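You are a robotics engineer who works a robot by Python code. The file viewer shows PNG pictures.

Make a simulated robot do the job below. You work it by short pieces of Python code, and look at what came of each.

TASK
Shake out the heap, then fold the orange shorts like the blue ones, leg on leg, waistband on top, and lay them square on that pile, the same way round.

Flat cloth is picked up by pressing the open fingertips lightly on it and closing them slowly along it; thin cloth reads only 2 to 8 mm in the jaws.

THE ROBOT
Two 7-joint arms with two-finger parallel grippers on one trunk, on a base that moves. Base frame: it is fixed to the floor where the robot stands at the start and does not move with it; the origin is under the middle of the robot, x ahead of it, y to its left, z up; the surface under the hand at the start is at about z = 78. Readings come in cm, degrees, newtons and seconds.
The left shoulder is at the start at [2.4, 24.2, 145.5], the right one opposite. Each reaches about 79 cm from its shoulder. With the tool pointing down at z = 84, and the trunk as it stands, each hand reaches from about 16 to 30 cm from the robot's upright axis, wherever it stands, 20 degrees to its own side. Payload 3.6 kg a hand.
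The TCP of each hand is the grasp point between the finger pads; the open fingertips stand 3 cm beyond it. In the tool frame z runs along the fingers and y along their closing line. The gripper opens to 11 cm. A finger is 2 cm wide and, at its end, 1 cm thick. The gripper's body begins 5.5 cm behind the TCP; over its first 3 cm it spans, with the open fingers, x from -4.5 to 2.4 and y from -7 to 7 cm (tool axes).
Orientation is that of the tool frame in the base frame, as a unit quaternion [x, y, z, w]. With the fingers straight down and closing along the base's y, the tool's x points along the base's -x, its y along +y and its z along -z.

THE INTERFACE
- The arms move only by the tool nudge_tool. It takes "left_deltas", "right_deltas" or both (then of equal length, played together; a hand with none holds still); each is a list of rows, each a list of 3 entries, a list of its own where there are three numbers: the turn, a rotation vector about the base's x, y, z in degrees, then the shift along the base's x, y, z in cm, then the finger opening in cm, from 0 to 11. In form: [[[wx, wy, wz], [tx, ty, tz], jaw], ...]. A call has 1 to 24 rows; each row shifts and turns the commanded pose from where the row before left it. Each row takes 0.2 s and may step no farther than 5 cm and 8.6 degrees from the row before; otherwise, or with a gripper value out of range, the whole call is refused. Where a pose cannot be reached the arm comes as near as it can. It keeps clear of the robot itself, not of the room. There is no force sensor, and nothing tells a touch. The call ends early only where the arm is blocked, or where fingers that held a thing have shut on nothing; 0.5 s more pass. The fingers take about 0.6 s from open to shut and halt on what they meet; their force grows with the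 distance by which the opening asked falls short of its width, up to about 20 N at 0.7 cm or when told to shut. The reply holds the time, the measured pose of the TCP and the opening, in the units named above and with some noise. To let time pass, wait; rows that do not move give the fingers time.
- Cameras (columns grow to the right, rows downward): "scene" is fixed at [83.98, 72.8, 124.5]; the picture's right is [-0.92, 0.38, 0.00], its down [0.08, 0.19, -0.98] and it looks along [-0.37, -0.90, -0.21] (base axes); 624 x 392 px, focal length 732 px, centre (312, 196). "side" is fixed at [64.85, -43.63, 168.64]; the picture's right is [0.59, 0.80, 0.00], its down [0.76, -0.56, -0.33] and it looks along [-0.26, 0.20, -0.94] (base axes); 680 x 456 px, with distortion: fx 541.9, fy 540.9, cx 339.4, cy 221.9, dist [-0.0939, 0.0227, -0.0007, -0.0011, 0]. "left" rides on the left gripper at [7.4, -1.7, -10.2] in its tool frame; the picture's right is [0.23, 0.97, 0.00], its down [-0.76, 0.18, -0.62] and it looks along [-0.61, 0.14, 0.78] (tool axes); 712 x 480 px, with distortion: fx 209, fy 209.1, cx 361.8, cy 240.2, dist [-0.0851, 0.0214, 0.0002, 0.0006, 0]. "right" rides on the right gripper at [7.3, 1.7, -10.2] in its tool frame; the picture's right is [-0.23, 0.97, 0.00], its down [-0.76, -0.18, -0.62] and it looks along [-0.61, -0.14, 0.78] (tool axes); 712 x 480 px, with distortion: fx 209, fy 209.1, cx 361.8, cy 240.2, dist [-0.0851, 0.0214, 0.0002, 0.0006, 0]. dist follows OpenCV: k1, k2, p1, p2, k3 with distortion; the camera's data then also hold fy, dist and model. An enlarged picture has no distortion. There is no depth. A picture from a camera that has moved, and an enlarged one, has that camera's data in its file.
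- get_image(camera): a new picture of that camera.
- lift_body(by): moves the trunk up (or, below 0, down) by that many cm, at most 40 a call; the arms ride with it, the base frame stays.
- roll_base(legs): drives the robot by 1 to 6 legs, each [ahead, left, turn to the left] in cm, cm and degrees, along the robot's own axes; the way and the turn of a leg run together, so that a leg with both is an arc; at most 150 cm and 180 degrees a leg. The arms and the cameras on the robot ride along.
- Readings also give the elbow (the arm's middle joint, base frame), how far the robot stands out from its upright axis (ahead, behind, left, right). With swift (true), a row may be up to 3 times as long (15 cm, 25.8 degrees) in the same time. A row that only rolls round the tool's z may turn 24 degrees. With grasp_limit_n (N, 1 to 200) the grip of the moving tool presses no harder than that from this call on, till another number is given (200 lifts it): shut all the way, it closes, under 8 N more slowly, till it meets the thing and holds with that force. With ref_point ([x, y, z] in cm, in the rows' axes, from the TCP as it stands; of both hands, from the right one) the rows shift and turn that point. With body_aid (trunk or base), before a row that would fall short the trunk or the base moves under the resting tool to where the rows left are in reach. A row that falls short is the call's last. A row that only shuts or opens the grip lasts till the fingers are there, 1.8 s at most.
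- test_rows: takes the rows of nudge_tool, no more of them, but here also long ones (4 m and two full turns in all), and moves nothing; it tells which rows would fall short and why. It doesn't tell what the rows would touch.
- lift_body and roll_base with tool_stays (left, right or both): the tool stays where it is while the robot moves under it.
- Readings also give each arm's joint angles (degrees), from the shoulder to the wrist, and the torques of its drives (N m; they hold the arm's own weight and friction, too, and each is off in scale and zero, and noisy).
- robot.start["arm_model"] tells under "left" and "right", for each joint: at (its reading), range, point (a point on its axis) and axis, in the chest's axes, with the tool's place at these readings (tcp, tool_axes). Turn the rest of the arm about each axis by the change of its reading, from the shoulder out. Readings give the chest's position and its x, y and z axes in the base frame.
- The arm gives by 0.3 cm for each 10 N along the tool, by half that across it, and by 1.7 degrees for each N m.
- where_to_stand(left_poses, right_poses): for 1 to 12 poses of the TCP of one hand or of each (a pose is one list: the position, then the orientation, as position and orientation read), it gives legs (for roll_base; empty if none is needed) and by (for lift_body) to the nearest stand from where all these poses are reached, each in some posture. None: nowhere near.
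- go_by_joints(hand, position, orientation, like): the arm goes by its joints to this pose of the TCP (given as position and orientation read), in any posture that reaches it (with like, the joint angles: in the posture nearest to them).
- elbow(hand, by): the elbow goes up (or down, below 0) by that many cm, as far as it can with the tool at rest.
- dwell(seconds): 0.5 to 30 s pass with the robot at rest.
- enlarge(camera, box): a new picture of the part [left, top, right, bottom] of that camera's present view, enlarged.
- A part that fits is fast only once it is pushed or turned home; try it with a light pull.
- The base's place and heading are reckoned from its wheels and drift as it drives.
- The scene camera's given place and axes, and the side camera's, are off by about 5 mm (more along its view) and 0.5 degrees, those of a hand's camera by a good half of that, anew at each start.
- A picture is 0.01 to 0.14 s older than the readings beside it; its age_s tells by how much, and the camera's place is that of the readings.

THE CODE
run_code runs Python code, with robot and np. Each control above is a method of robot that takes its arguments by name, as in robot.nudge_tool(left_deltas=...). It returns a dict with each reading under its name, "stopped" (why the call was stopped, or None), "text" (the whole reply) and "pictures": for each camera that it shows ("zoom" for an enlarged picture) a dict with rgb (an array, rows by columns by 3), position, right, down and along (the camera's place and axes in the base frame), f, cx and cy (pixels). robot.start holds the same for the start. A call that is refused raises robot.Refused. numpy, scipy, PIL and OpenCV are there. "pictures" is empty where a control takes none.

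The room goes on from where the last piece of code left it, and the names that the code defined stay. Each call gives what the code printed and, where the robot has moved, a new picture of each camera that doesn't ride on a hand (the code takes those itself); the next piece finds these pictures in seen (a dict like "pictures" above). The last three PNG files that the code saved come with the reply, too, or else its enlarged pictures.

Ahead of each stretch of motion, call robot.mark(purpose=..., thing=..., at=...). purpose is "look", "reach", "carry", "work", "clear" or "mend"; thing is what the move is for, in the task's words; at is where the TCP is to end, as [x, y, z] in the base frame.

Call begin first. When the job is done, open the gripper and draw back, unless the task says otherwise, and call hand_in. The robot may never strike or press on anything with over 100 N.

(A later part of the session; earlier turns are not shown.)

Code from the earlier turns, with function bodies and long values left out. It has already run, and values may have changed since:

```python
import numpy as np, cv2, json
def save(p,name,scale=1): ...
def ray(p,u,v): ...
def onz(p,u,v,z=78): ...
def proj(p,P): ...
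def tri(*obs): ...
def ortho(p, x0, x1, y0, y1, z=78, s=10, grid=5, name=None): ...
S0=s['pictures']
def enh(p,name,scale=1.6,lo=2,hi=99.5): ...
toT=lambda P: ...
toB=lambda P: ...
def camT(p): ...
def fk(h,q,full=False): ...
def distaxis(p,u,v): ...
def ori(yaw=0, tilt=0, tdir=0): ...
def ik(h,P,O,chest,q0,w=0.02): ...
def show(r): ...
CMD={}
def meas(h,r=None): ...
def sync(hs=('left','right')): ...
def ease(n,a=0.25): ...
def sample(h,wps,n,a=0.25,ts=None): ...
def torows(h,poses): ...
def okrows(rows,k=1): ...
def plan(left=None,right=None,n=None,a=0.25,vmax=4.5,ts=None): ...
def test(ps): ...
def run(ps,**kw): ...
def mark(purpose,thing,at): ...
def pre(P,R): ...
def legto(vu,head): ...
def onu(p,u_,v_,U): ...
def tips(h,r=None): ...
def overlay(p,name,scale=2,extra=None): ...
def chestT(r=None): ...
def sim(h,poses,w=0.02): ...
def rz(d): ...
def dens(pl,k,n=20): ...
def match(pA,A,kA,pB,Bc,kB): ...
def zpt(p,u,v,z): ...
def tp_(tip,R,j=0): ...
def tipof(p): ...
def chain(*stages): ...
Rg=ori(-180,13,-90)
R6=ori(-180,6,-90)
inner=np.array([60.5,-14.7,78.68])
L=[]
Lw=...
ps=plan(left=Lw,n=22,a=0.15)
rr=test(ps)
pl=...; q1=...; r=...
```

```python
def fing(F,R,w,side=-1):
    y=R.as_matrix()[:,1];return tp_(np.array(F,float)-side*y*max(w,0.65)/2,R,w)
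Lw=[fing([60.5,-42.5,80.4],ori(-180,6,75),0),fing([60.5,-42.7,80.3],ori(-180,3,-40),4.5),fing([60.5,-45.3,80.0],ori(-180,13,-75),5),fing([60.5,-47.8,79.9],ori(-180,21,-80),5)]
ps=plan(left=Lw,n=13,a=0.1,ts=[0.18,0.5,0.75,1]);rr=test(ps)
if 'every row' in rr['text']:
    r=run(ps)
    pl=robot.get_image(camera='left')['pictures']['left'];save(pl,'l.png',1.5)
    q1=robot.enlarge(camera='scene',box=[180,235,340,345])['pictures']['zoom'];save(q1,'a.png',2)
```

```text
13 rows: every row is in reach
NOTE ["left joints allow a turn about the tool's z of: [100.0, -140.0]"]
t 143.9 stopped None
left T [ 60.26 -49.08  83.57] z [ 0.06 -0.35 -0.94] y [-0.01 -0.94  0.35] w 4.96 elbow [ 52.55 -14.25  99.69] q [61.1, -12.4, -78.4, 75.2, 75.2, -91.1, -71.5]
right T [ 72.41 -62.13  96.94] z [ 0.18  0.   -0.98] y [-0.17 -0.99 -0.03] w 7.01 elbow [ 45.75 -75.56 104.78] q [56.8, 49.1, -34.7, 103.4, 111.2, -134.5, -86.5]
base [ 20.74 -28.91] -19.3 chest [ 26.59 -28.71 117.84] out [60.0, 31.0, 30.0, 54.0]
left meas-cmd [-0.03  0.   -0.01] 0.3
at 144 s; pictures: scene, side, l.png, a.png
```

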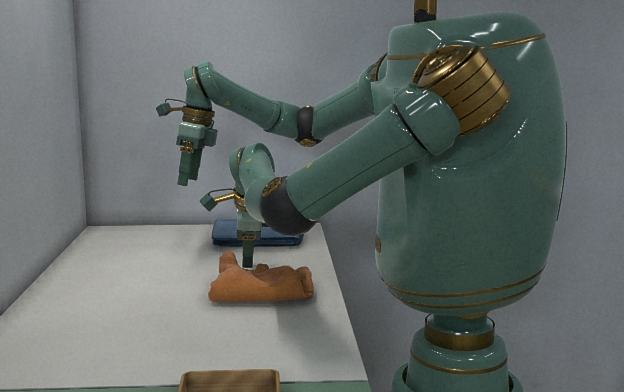

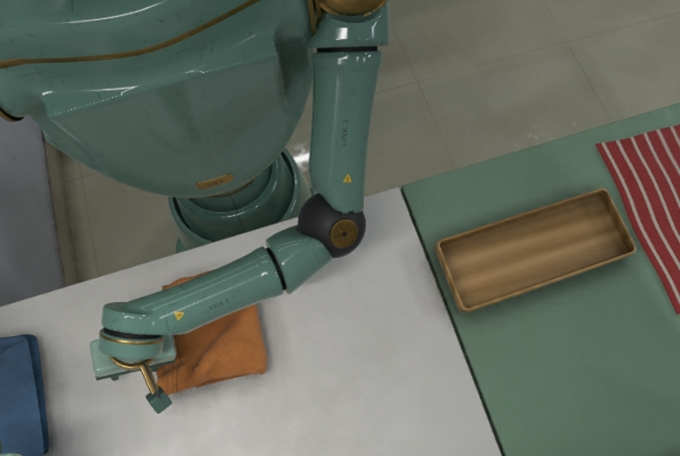

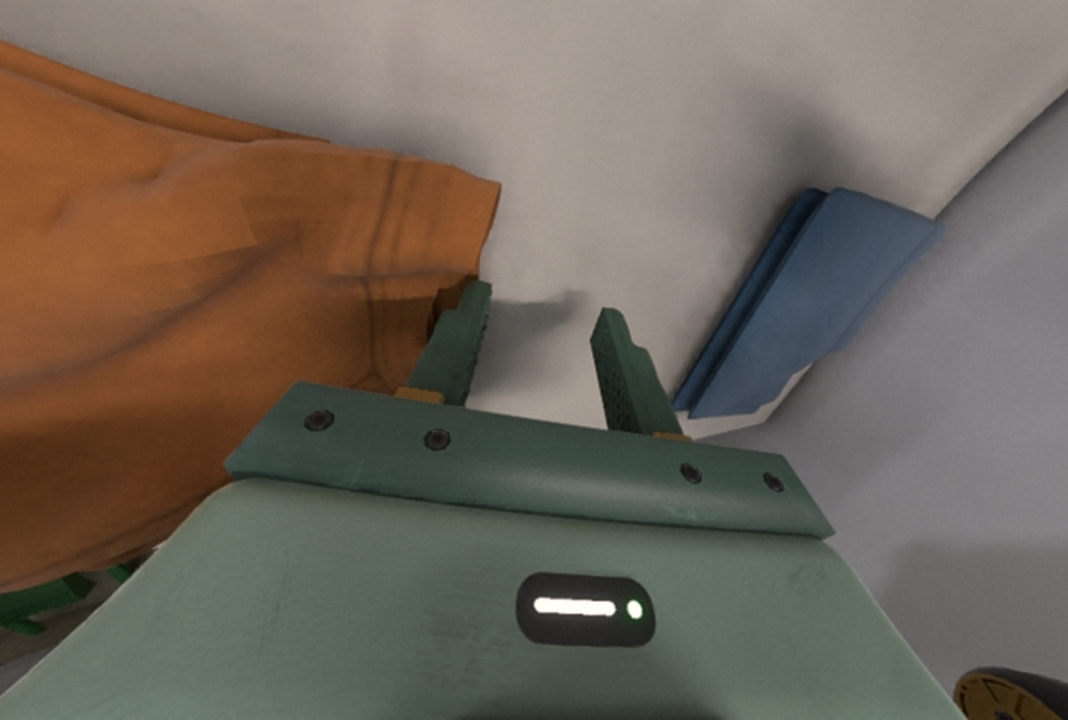

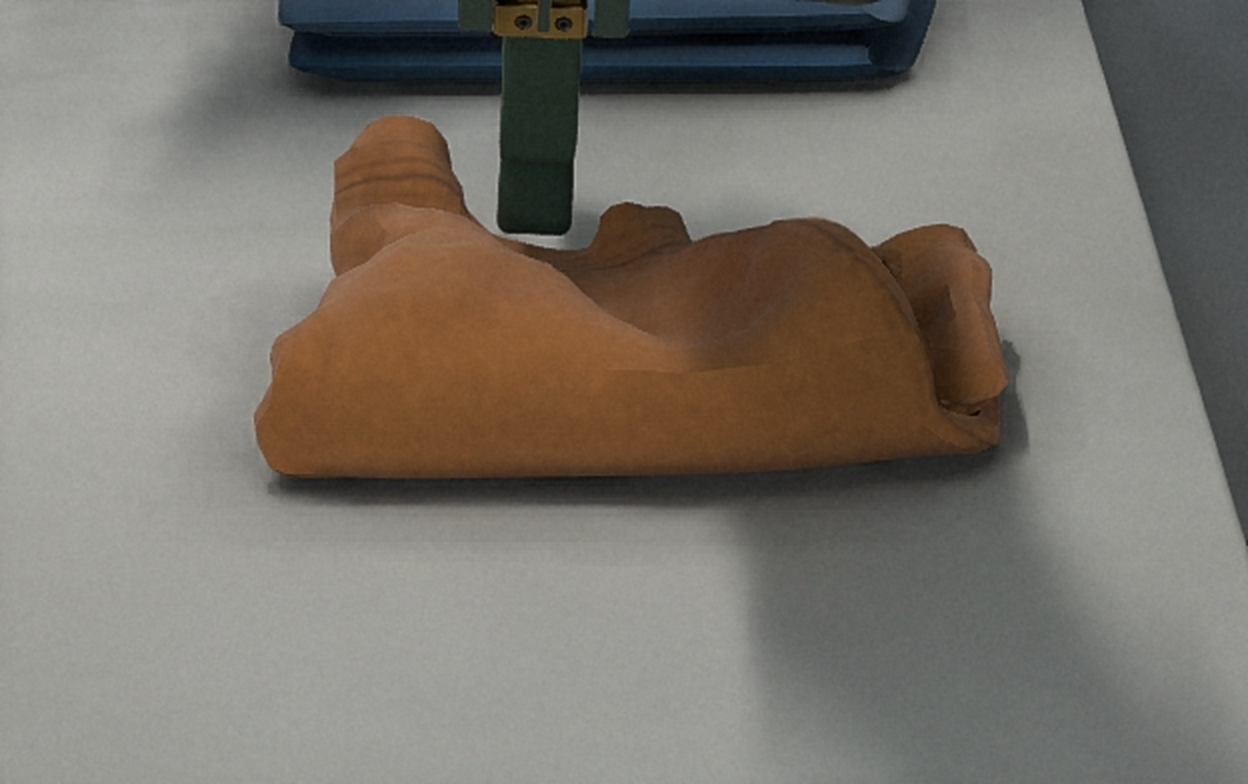

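```python
P0=tipof(CMD['left'])
Lw=[tp_(P0+[0,0.3,5],ori(-180,22,-80),5),tp_([62,-34,91],ori(-170,22,-70),6),tp_([66,-2,93],ori(-140,20,-50),7)]
ps=plan(left=Lw,a=0.2);rr=test(ps)
if 'every row' in rr['text']:
    mark('clear','orange shorts: left hand away from the folded bundle',Lw[-1][0])
    r=run(ps)
    q2=robot.enlarge(camera='side',box=[135,260,305,410])['pictures']['zoom'];enh(q2,'b.png',2)
    ortho(camT(q2),44,72,-54,-22,z=80.5,s=32,grid=2,name='o.png')
    q1=robot.enlarge(camera='scene',box=[190,235,330,325])['pictures']['zoom'];enh(q1,'a.png',2)
```

```text
18 rows: every row is in reach
NOTE ["left joints allow a turn about the tool's z of: [110.0, -230.0]"]
t 147.9 stopped None
left T [65.32 -1.12 95.79] z [ 0.22 -0.26 -0.94] y [ 0.6  -0.72  0.34] w 6.85 elbow [ 40.33  23.65 110.3 ] q [58.3, 69.0, -50.7, 123.5, 107.1, -93.2, -62.7]
right T [ 72.4  -62.11  96.95] z [ 0.18  0.   -0.98] y [-0.17 -0.99 -0.03] w 7.01 elbow [ 45.75 -75.56 104.78] q [56.9, 49.2, -34.8, 103.4, 111.3, -134.6, -86.4]
base [ 20.74 -28.91] -19.3 chest [ 26.63 -28.66 117.78] out [60.0, 31.0, 60.0, 54.0]
left meas-cmd [-0.02  0.09 -0.03] 0.1
at 148 s; pictures: scene, side, b.png, o.png, a.png
```

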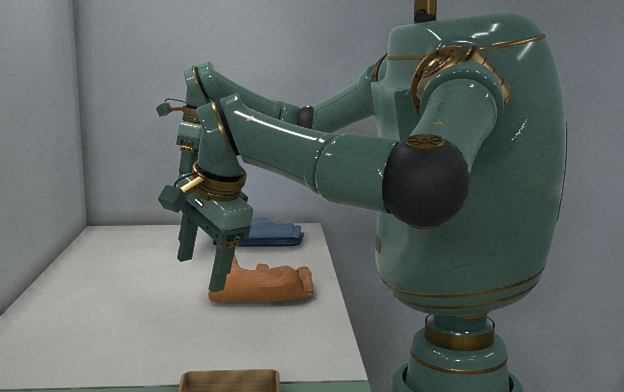

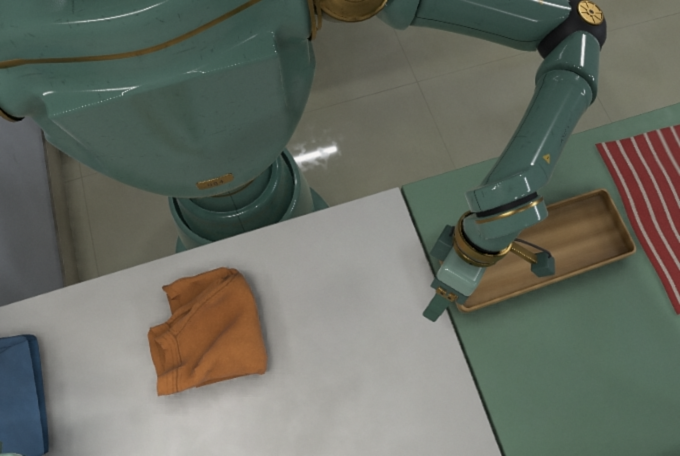

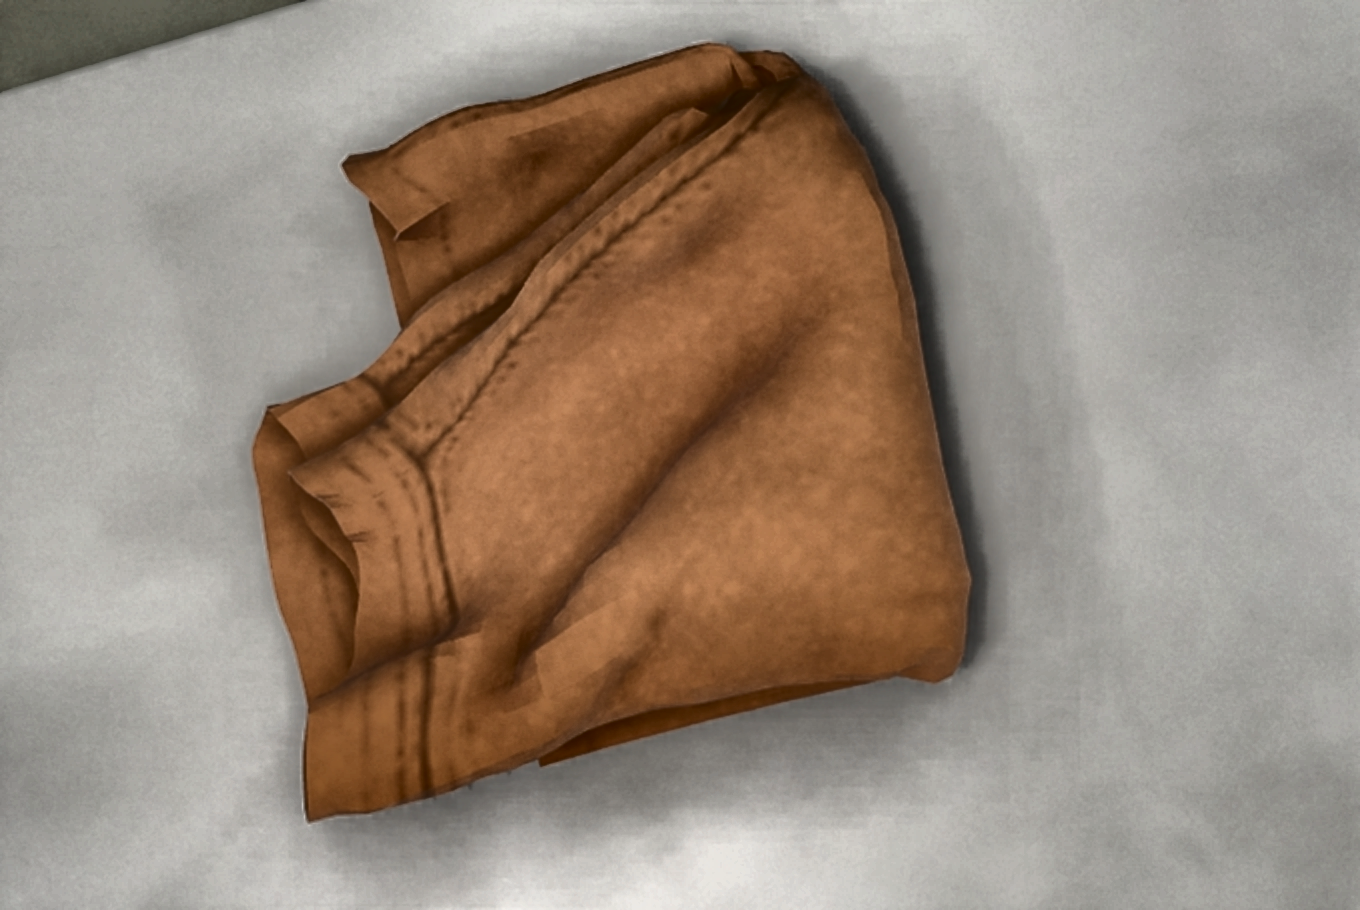

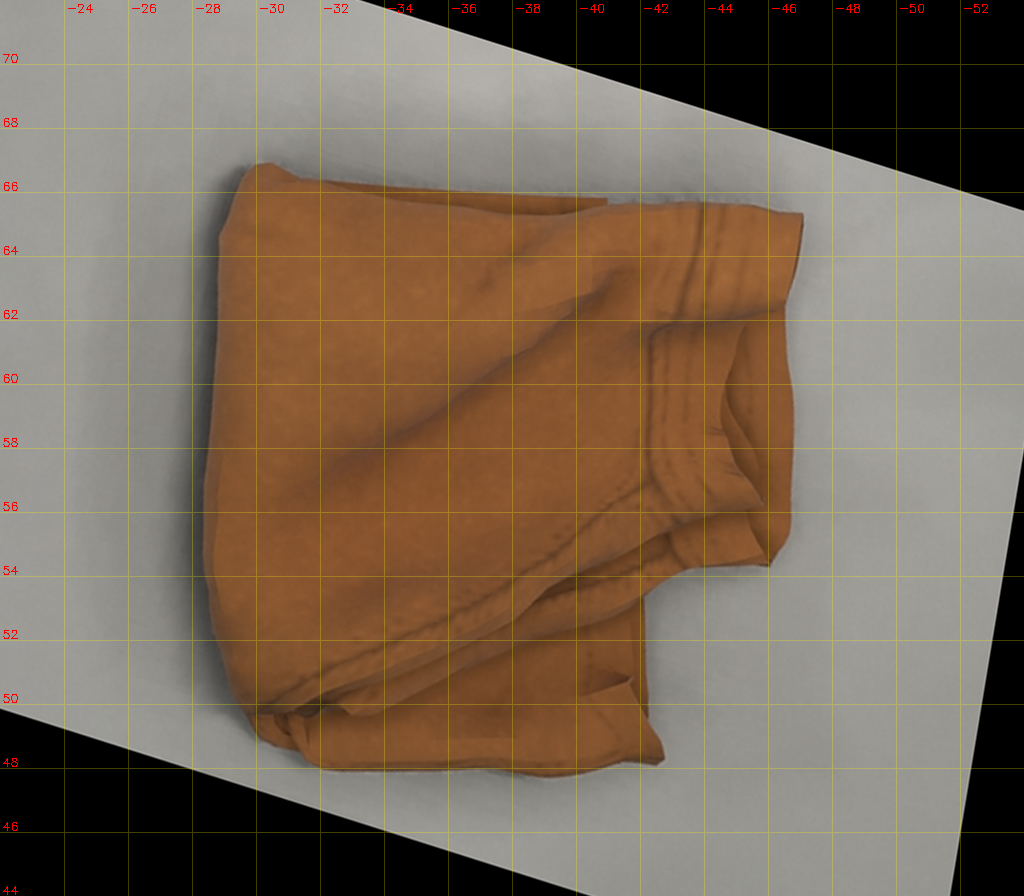

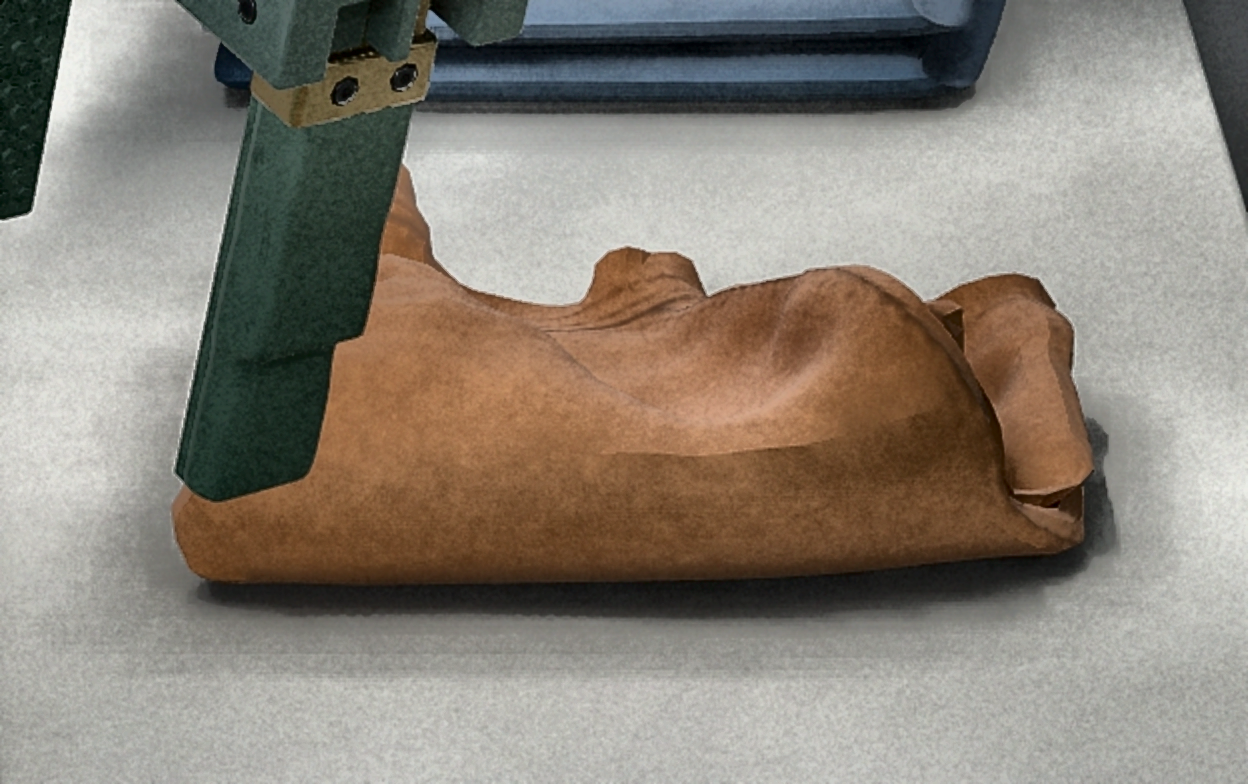

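```python
pr=robot.get_image(camera='right')['pictures']['right']
ortho(camT(pr),44,72,-92,-62,z=80.2,s=28,grid=2,name='o.png')
def rfing(F,R,w,side=-1):  # side -1: the left (lower) finger, as y points to the right here
    return fing(F,R,w,side)
R30=ori(180,30,-90)
A=dict(right=[tp_([66,-45,91],ori(175,15,-60),7),tp_([59,-30.5,86.5],R30,7),fing([58.2,-27.4,78.3],R30,7)])
B=dict(right=[fing([58.2,-32.3,78.3],R30,1.3)],n=4)
for t1,t2 in ((30,50),(22,40)):
    C=dict(right=[tp_([58.2,-37,89],R30,0),tp_([59,-48,99],ori(180,t1,-90),0),tp_([60,-79,98],ori(180,t1,-90),0)])
    D=dict(right=[tp_([60,-76,89],ori(180,(t1+t2)/2,-90),0),tp_([60,-71,81.8],ori(180,t2,-90),0)])
    al,parts=chain(A,B,C,D);rr=test({'right':al['right']})
    for (q,e,el),p in list(zip(sim('right',al['right']),al['right']))[2::3]: print(tipof(p).round(0),q.round(0),round(e,2),el.round(0))
```

```text
44 rows: every row is in reach
[ 71. -58.  93.] [  61.   47.  -44.  109.  113. -138.  -75.] 0.0 [ 47. -74. 105.]
[ 68. -49.  92.] [  71.   38.  -65.  115.  119. -145.  -51.] 0.0 [ 52. -70. 107.]
[ 63. -39.  90.] [  83.   19.  -86.  109.  129. -146.  -32.] 0.0 [ 58. -61. 110.]
[ 59. -31.  87.] [  86.   -3.  -98.   91.  138. -146.  -26.] 0.0 [ 59. -49. 110.]
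[ 58. -30.  81.] [  76.   -4.  -98.   85.  128. -147.  -28.] 0.0 [ 57. -48. 105.]
[ 58. -32.  79.] [  73.   -2.  -98.   86.  124. -147.  -30.] 0.0 [ 56. -49. 104.]
[ 58. -33.  80.] [  74.    1.  -98.   89.  125. -146.  -29.] 0.0 [ 56. -51. 104.]
[ 58. -36.  87.] [  87.    6. -100.  101.  138. -145.  -25.] 0.0 [ 59. -53. 111.]
[ 59. -43.  97.] [ 105.   20.  -99.  116.  153. -145.  -26.] 0.0 [ 58. -61. 120.]
[ 59. -54.  99.] [ 107.   40.  -98.  126.  153. -151.  -33.] 0.0 [ 54. -71. 121.]
[ 60. -65.  99.] [ 101.   62.  -92.  129.  147. -159.  -48.] 0.0 [ 45. -79. 118.]
[ 60. -76.  98.] [  84.   78.  -74.  123.  126. -149.  -80.] 0.0 [ 37. -83. 116.]
[ 60. -79.  96.] [  79.   80.  -73.  121.  115. -140.  -91.] 0.0 [ 36. -83. 116.]
[ 60. -74.  86.] [  70.   65.  -86.  118.  101. -146.  -68.] 0.0 [ 42. -80. 110.]
45 rows: every row is in reach
[ 71. -58.  93.] [  61.   47.  -44.  109.  113. -138.  -75.] 0.0 [ 47. -74. 105.]
[ 68. -49.  92.] [  71.   38.  -65.  115.  119. -145.  -51.] 0.0 [ 52. -70. 107.]
[ 63. -39.  90.] [  83.   19.  -86.  109.  129. -146.  -32.] 0.0 [ 58. -61. 110.]
[ 59. -31.  87.] [  86.   -3.  -98.   91.  138. -146.  -26.] 0.0 [ 59. -49. 110.]
[ 58. -30.  81.] [  76.   -4.  -98.   85.  128. -147.  -28.] 0.0 [ 57. -48. 105.]
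[ 58. -32.  79.] [  73.   -2.  -98.   86.  124. -147.  -30.] 0.0 [ 56. -49. 104.]
[ 58. -33.  80.] [  74.    1.  -98.   89.  125. -146.  -29.] 0.0 [ 56. -50. 104.]
[ 58. -35.  86.] [  86.    5. -100.  100.  137. -145.  -25.] 0.0 [ 59. -53. 110.]
[ 59. -42.  96.] [ 100.   21.  -95.  117.  149. -144.  -27.] 0.0 [ 58. -61. 118.]
[ 59. -52.  99.] [ 102.   42.  -89.  126.  151. -148.  -36.] 0.0 [ 53. -72. 119.]
[ 60. -62.  99.] [  95.   62.  -81.  129.  147. -154.  -52.] 0.0 [ 45. -79. 117.]
[ 60. -73.  98.] [  80.   78.  -67.  123.  130. -144.  -83.] 0.0 [ 37. -83. 116.]
[ 60. -79.  98.] [  76.   84.  -64.  117.  120. -134. -102.] 0.0 [ 34. -84. 116.]
[ 60. -76.  89.] [  66.   75.  -72.  120.  101. -130.  -91.] 0.0 [ 37. -82. 113.]
[ 60. -71.  82.] [  62.   60.  -83.  115.   96. -141.  -69.] 0.0 [ 43. -79. 107.]
at 148 s; pictures: scene, side, o.png
```

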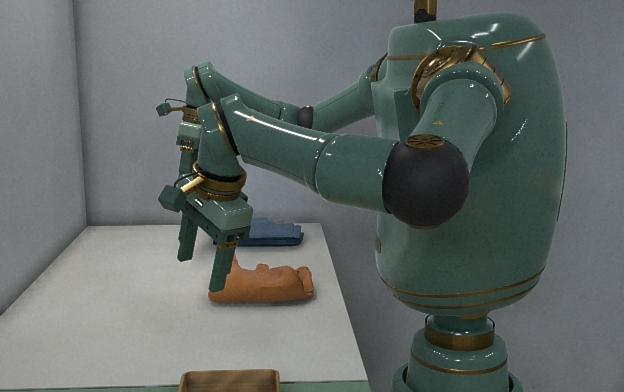

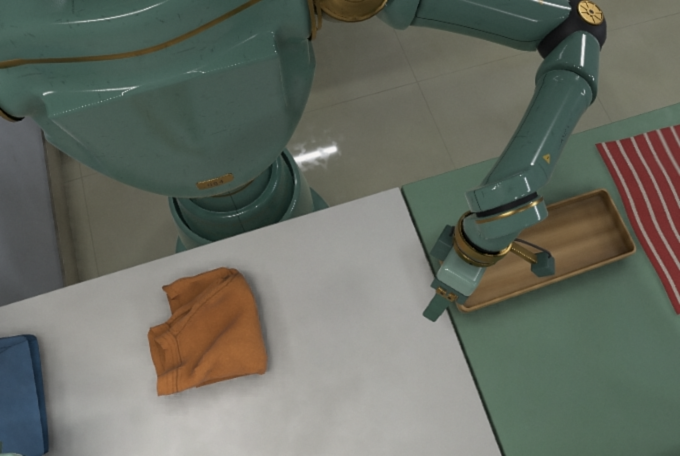

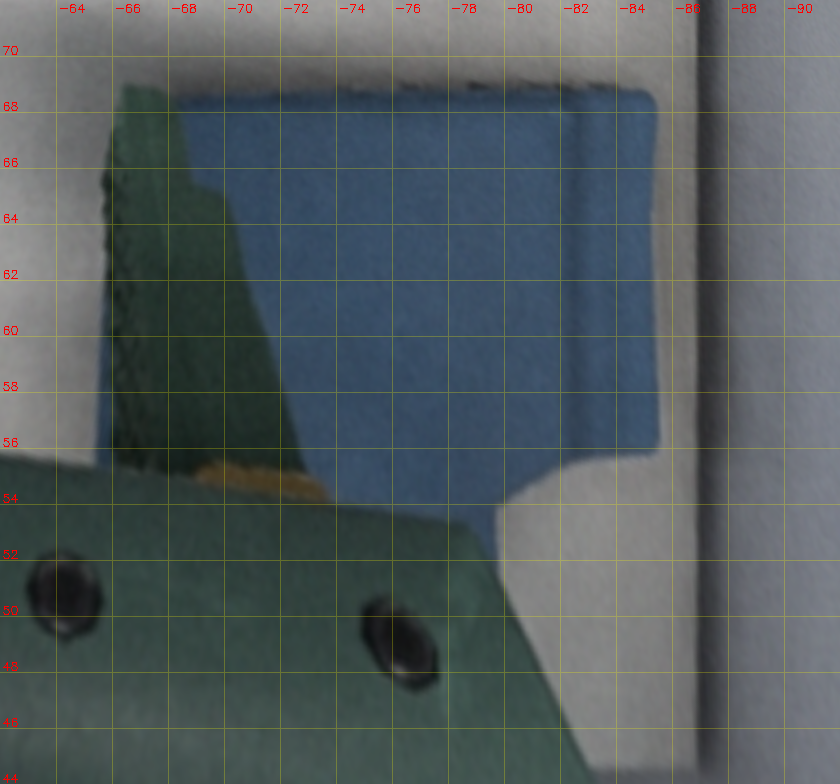

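```python
for uv in [(502,168),(518,180),(445,222),(492,248)]: print('leg',toT(onz(S0['left'],uv[0]/1.5,uv[1]/1.5,0)))
mark('reach','folded orange shorts, at the fold',[58.2,-29,82])
r=robot.roll_base(legs=[[0,9,0]]);show(r);sync(('left','right'));print(r['stopped'])
```

```text
leg [44.66 -0.86  0.  ]
leg [45.02  5.24  0.  ]
leg [ 69.93 -10.     0.  ]
leg [69.57  8.33  0.  ]
t 149.6 stopped None
left T [65.38  7.73 95.77] z [ 0.22 -0.26 -0.94] y [ 0.61 -0.72  0.34] w 6.85 elbow [ 40.33  32.51 110.21] q [58.4, 68.9, -50.7, 123.5, 107.1, -93.3, -62.6]
right T [ 72.59 -53.21  96.93] z [ 0.18  0.   -0.98] y [-0.17 -0.99 -0.03] w 7.01 elbow [ 45.93 -66.6  104.8 ] q [56.9, 49.2, -34.8, 103.4, 111.3, -134.6, -86.3]
base [ 21.29 -19.7 ] -19.0 chest [ 26.72 -19.85 117.77] out [60.0, 31.0, 60.0, 54.0]
None
at 150 s; pictures: scene, side
```

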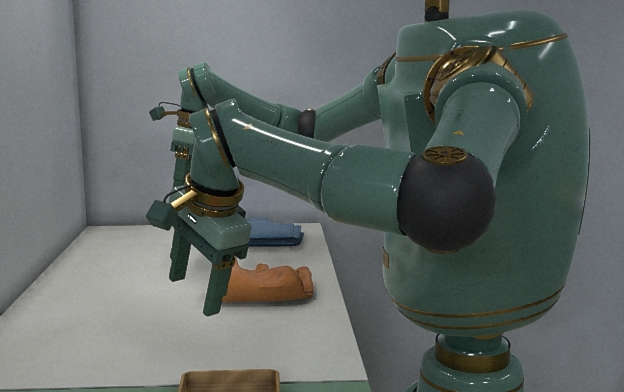

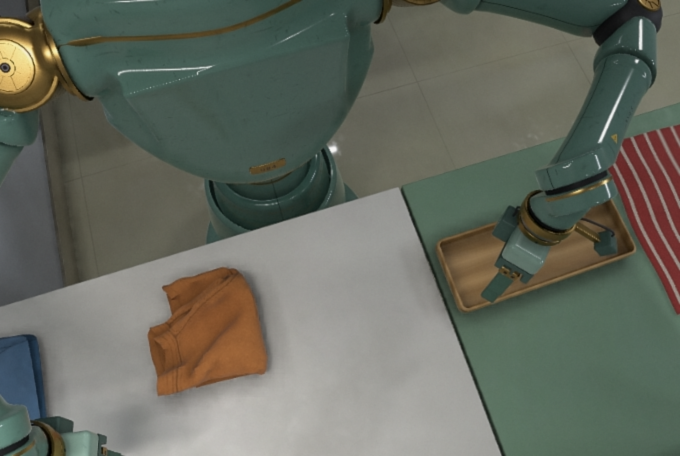

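```python
R30=ori(180,28,-90)
A=dict(right=[tp_([66,-41,91],ori(175,15,-60),7),fing([58.3,-27.0,82.0],R30,7)],a=0.25)
A2=dict(right=[fing([58.3,-27.4,78.3],R30,7)],n=3)
B=dict(right=[fing([58.3,-32.3,78.3],R30,1.3)],n=4)
C=dict(right=[tp_([58.2,-37,89],R30,0),tp_([59,-48,99],ori(180,30,-90),0),tp_([60,-79,98],ori(180,35,-90),0)])
D=dict(right=[tp_([60,-76,89],ori(180,45,-90),0),tp_([60,-71,81.8],ori(180,54,-90),0)])
al,parts=chain(A,A2,B,C,D);rr=test({'right':al['right']})
for (q,e,el),p in list(zip(sim('right',al['right']),al['right']))[2::3]: print(tipof(p).round(0),q.round(0),round(e,2),el.round(0))
if 'every row' in rr['text']:
    r=run(parts[0])
    pr=robot.get_image(camera='right')['pictures']['right'];overlay(pr,'r.png',2,extra=[list(t.mean(0)[:2])+[z] for t,z in zip(tips('right'),(78,81))])
    ortho(camT(pr),44,72,-54,-22,z=80,s=28,grid=2,name='o.png')
```

```text
40 rows: every row is in reach
[ 69. -46.  93.] [  65.   46.  -54.  115.  116. -142.  -63.] 0.0 [ 49. -65. 106.]
[ 63. -36.  88.] [  79.   30.  -84.  116.  126. -148.  -35.] 0.0 [ 55. -57. 108.]
[ 58. -30.  84.] [  80.   13.  -97.  105.  130. -147.  -26.] 0.0 [ 58. -48. 107.]
[ 58. -30.  80.] [  72.   14.  -95.  102.  123. -148.  -29.] 0.0 [ 56. -49. 103.]
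[ 58. -32.  79.] [  70.   17.  -94.  104.  119. -148.  -31.] 0.0 [ 55. -51. 102.]
[ 58. -34.  81.] [  75.   19.  -96.  108.  124. -148.  -29.] 0.0 [ 56. -52. 105.]
[ 58. -38.  90.] [  91.   27.  -97.  120.  139. -147.  -27.] 0.0 [ 57. -56. 113.]
[ 59. -47.  99.] [ 107.   44.  -98.  128.  153. -152.  -34.] 0.0 [ 53. -64. 120.]
[ 59. -57.  99.] [ 103.   63.  -94.  129.  148. -160.  -47.] 0.0 [ 45. -71. 118.]
[ 60. -69.  99.] [  86.   80.  -76.  122.  123. -149.  -83.] 0.0 [ 36. -74. 116.]
[ 60. -78.  98.] [  82.   87.  -75.  113.  103. -129. -111.] 0.0 [ 33. -75. 117.]
[ 60. -78.  93.] [  75.   84.  -80.  114.   90. -124. -106.] 0.0 [ 34. -75. 115.]
[ 60. -72.  83.] [  66.   67.  -90.  110.   82. -135.  -80.] 0.0 [ 41. -72. 109.]
NOTE ["right joints allow a turn about the tool's z of: [240.0, -150.0]"]
t 151.8 stopped None
left T [65.39  7.77 95.77] z [ 0.22 -0.26 -0.94] y [ 0.61 -0.72  0.34] w 6.85 elbow [ 40.41  32.56 110.21] q [58.6, 69.0, -50.7, 123.6, 107.3, -93.5, -62.5]
right T [ 58.32 -28.61  86.32] z [ 0.   -0.47 -0.88] y [ 0.   -0.88  0.47] w 7.01 elbow [ 58.34 -48.11 108.71] q [83.8, 12.3, -101.1, 105.6, 127.8, -139.4, -30.4]
base [ 21.29 -19.7 ] -19.0 chest [ 26.78 -19.79 117.69] out [48.0, 31.0, 60.0, 34.0]
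right meas-cmd [0.02 0.07 0.03] 0.2
at 152 s; pictures: scene, side, r.png, o.png
```

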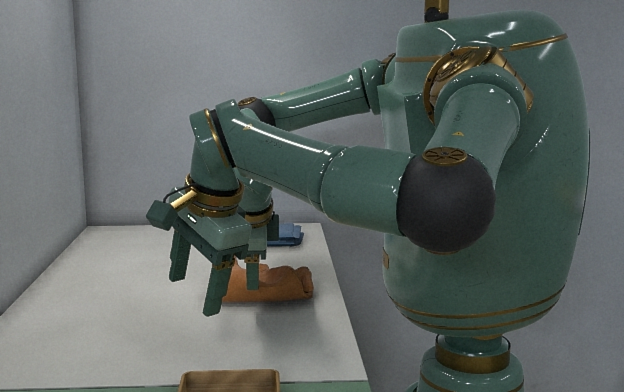

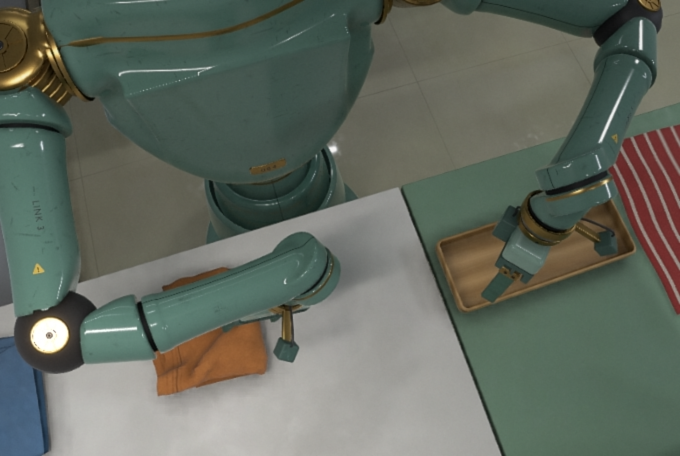

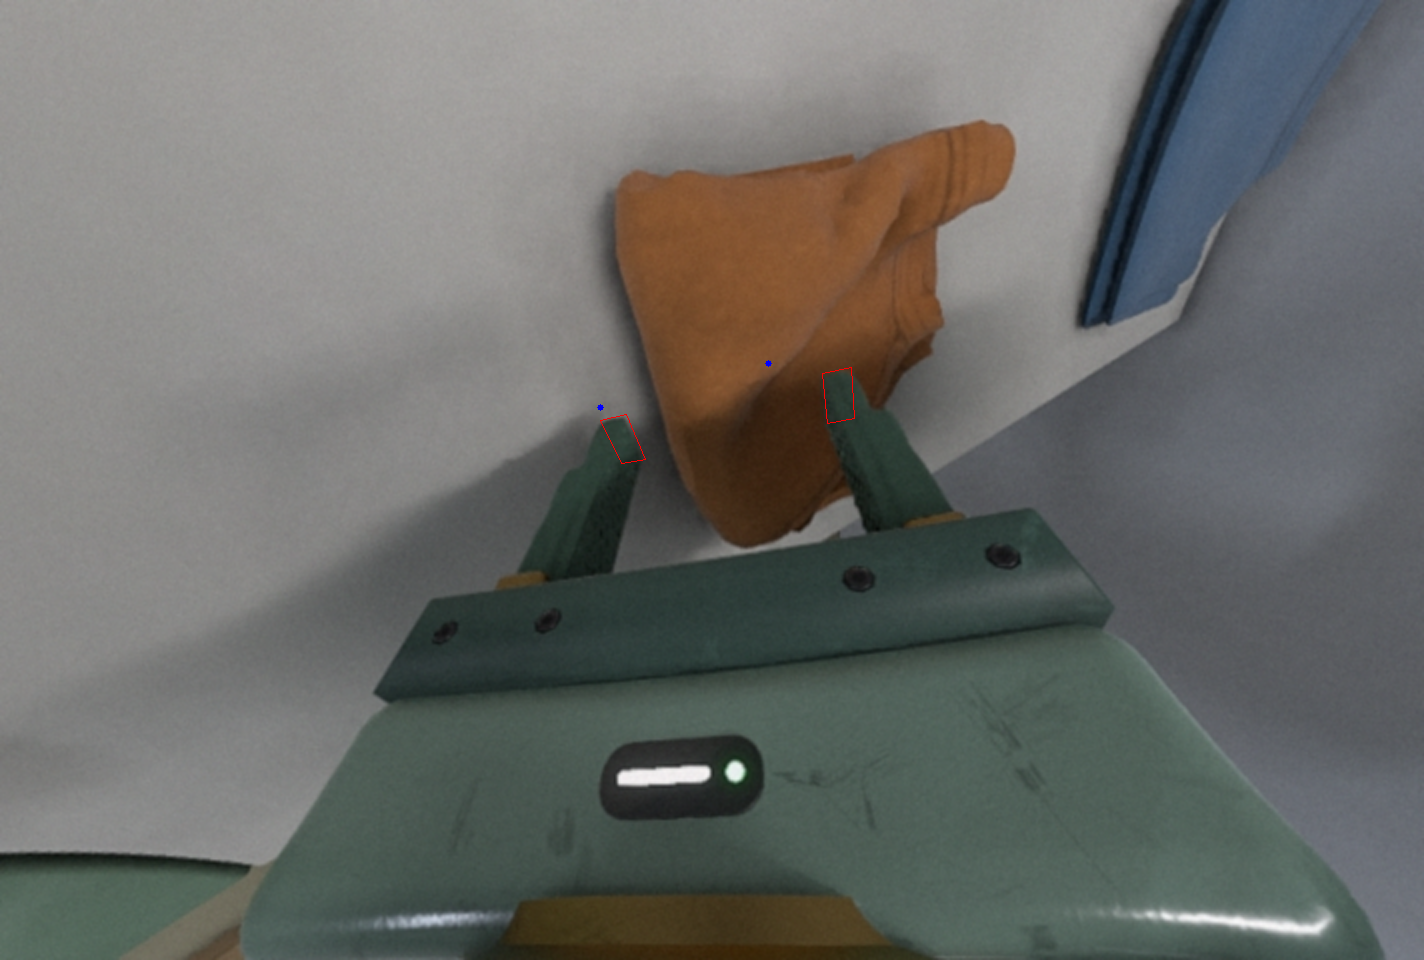

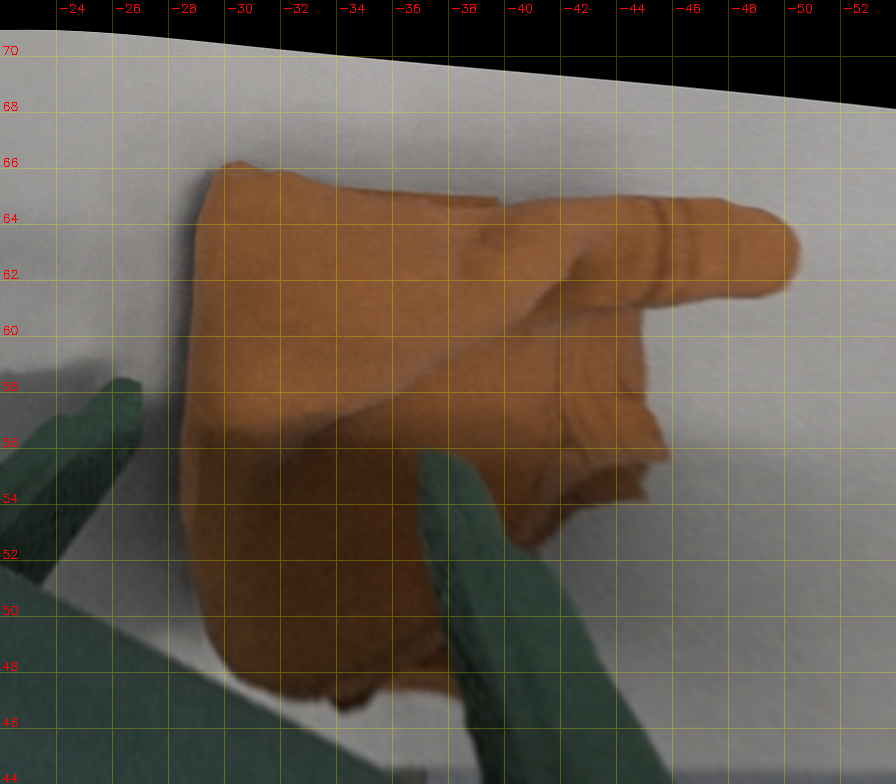

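```python
ps=plan(right=[fing([57.7,-27.6,78.3],R30,7)],n=5)
r=run(ps);print(r['right_joint torques'])
P,R=meas('right');dz0=(P-CMD['right'][0])[2]
L=[]
for w in (6.3,5.6,4.9,4.2,3.5,2.8,2.1,1.4):
    L.append(fing([57.7,-33.8+w*np.cos(np.radians(28)),78.3+max(0,dz0-0.1)+(0.15 if w<2 else 0)],R30,w))
L.append((L[-1][0]+[0,0,0.1],R30,0))
r=run({'right':L})
pr=robot.enlarge(camera='right',box=[250,40,520,290])['pictures']['zoom'];save(pr,'r.png',2)
q1=robot.enlarge(camera='scene',box=[190,235,330,325])['pictures']['zoom'];save(q1,'a.png',2)
```

```text
NOTE ["right joints allow a turn about the tool's z of: [230.0, -150.0]"]
t 153.4 stopped None
left T [65.38  7.81 95.79] z [ 0.22 -0.26 -0.94] y [ 0.61 -0.72  0.34] w 6.85 elbow [ 40.41  32.56 110.21] q [58.5, 69.0, -50.7, 123.6, 107.2, -93.4, -62.5]
right T [ 57.72 -29.2   82.61] z [ 0.   -0.47 -0.88] y [-0.   -0.88  0.47] w 6.97 elbow [ 56.94 -48.68 105.3 ] q [76.8, 13.4, -100.5, 103.8, 120.4, -139.6, -32.2]
base [ 21.28 -19.69] -19.0 chest [ 26.75 -19.78 117.73] out [48.0, 31.0, 60.0, 34.0]
right meas-cmd [0.02 0.08 0.02] 0.2
[11.25, -1.03, 5.83, 2.14, 0.19, -0.11, -0.04]
NOTE ["right joints allow a turn about the tool's z of: [230.0, -150.0]"]
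t 156.0 stopped None
left T [65.38  7.81 95.76] z [ 0.22 -0.26 -0.94] y [ 0.61 -0.72  0.34] w 6.85 elbow [ 40.41  32.56 110.21] q [58.5, 69.0, -50.7, 123.6, 107.2, -93.4, -62.5]
right T [ 57.69 -31.65  81.63] z [-0.   -0.47 -0.88] y [ 0.   -0.88  0.47] w 1.21 elbow [ 56.15 -51.05 104.5 ] q [74.9, 17.9, -100.2, 106.1, 117.0, -138.9, -34.6]
base [ 21.28 -19.69] -19.0 chest [ 26.76 -19.77 117.73] out [48.0, 31.0, 60.0, 37.0]
right meas-cmd [-0.01  0.12  0.1 ] 0.1
at 156 s; pictures: scene, side, r.png, a.png
```

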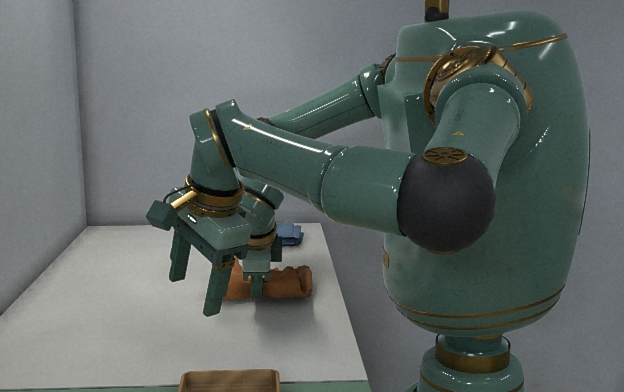

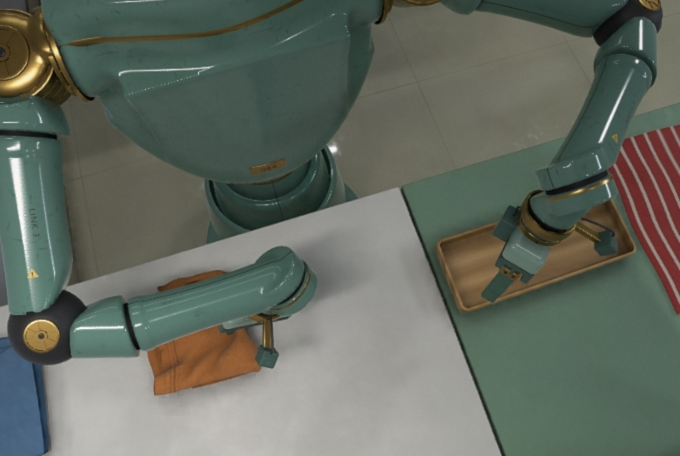

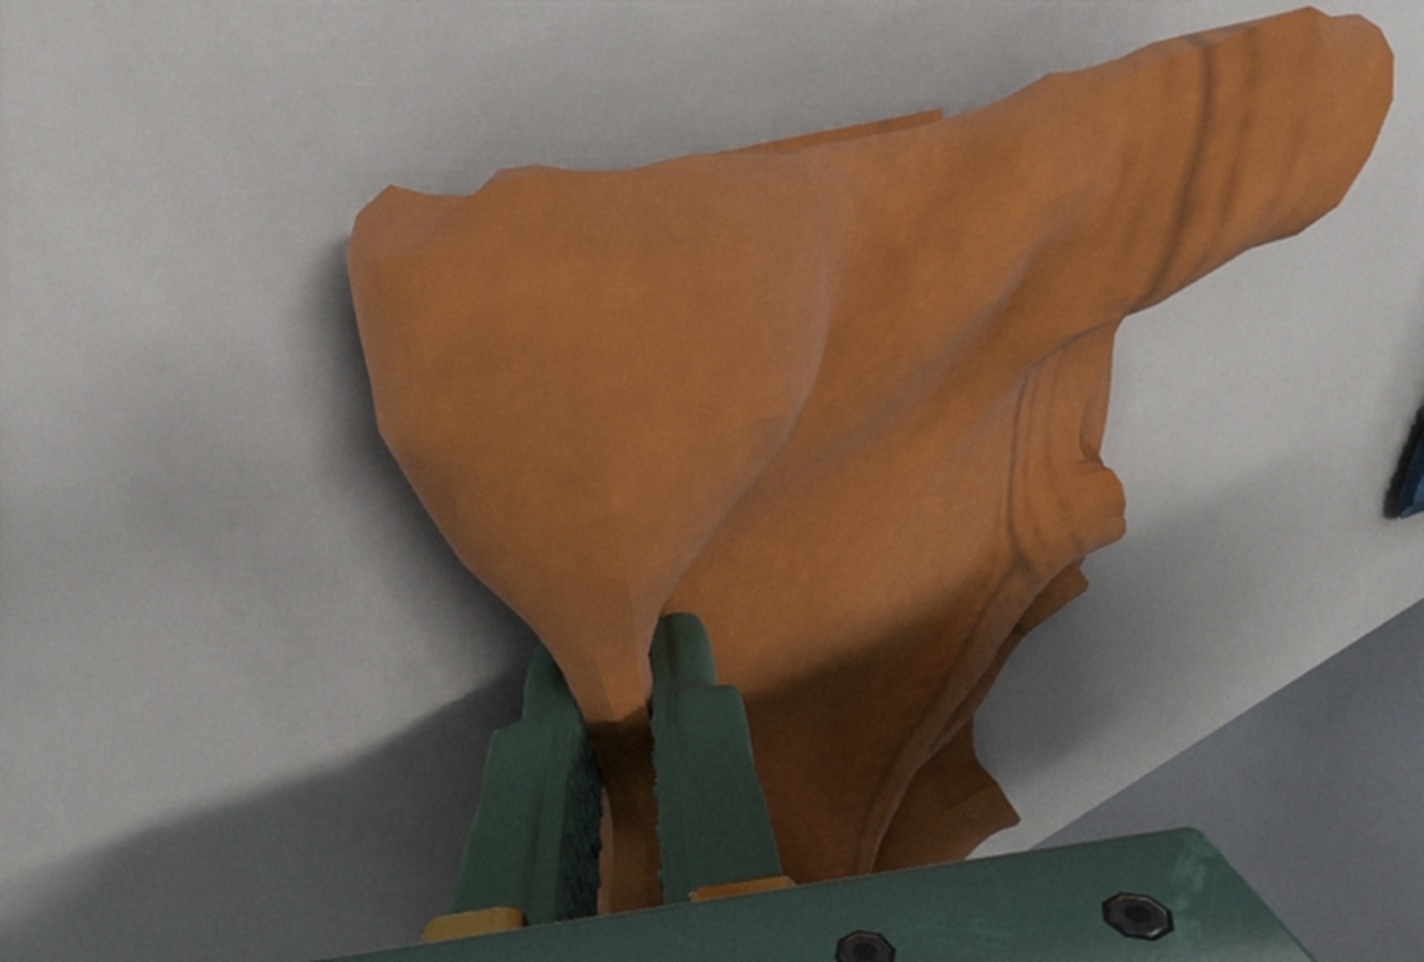

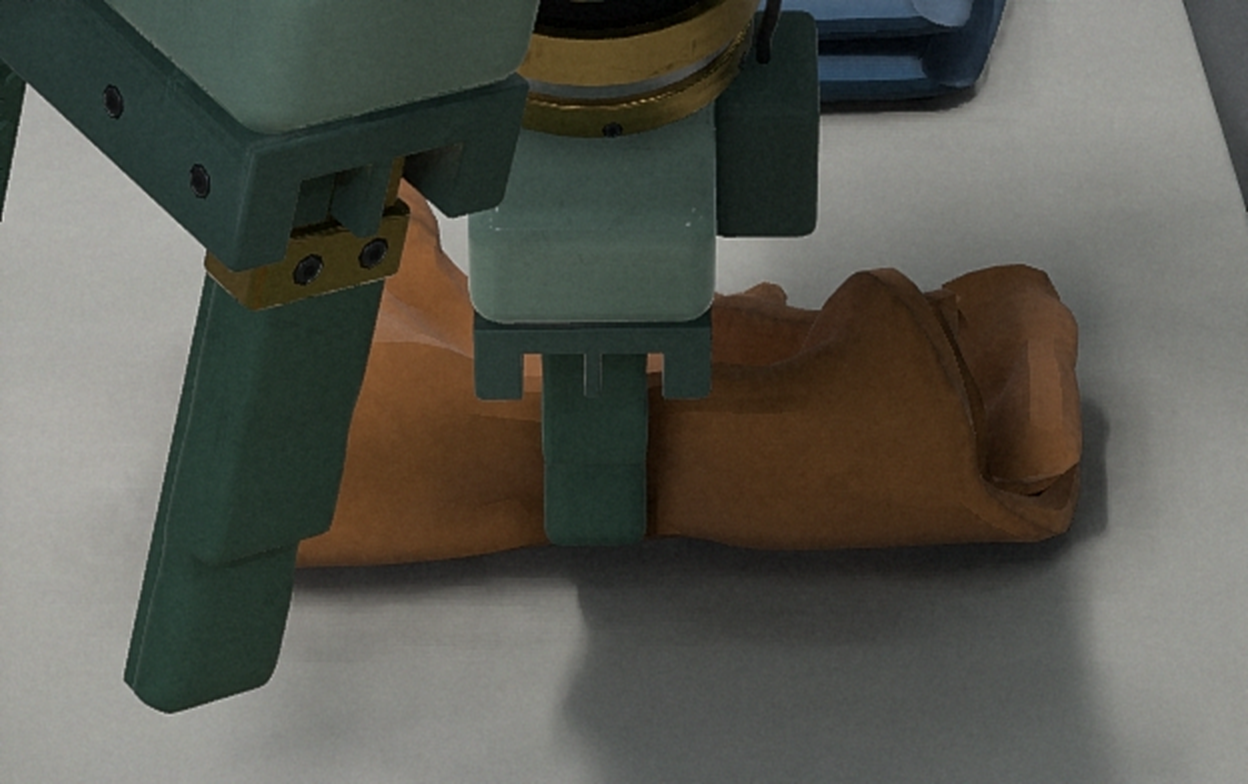

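```python
C=dict(right=[tp_([57.7,-34.8,85],ori(180,30,-90),0),tp_([57.9,-39.5,91.5],ori(180,31,-90),0),tp_([58.5,-49,97.5],ori(180,32,-90),0),tp_([59.7,-77,98.5],ori(180,35,-90),0)],n=24,a=0.28)
ps=plan(**C);rr=test(ps);print(okrows(torows('right',ps['right'])))
if 'every row' in rr['text']:
    mark('carry','folded orange shorts onto the blue pile',[59.7,-68.5,83.3])
    r=run(ps)
    pr=robot.get_image(camera='right')['pictures']['right'];save(pr,'r.png',2)
    q1=robot.enlarge(camera='scene',box=[185,130,335,265])['pictures']['zoom'];save(q1,'a.png',2)
    pl=robot.get_image(camera='left')['pictures']['left'];save(pl,'l.png',1.5)
```

```text
24 rows: every row is in reach
True
NOTE ["right joints allow a turn about the tool's z of: [280.0, -60.0]"]
t 161.2 stopped None
left T [65.39  7.78 95.77] z [ 0.22 -0.26 -0.94] y [ 0.61 -0.72  0.34] w 6.85 elbow [ 40.34  32.51 110.31] q [58.1, 68.8, -50.8, 123.3, 106.8, -93.1, -62.8]
right T [ 59.68 -75.27 101.01] z [ 0.   -0.58 -0.82] y [-0.   -0.82  0.58] w 0.87 elbow [ 32.78 -75.02 117.8 ] q [107.7, 86.9, -101.2, 115.0, 104.6, -129.9, -108.5]
base [ 21.28 -19.69] -19.0 chest [ 26.67 -19.84 117.95] out [49.0, 31.0, 60.0, 62.0]
right meas-cmd [-0.02  0.01  0.05] 0.3
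at 162 s; pictures: scene, side, r.png, a.png, l.png
```

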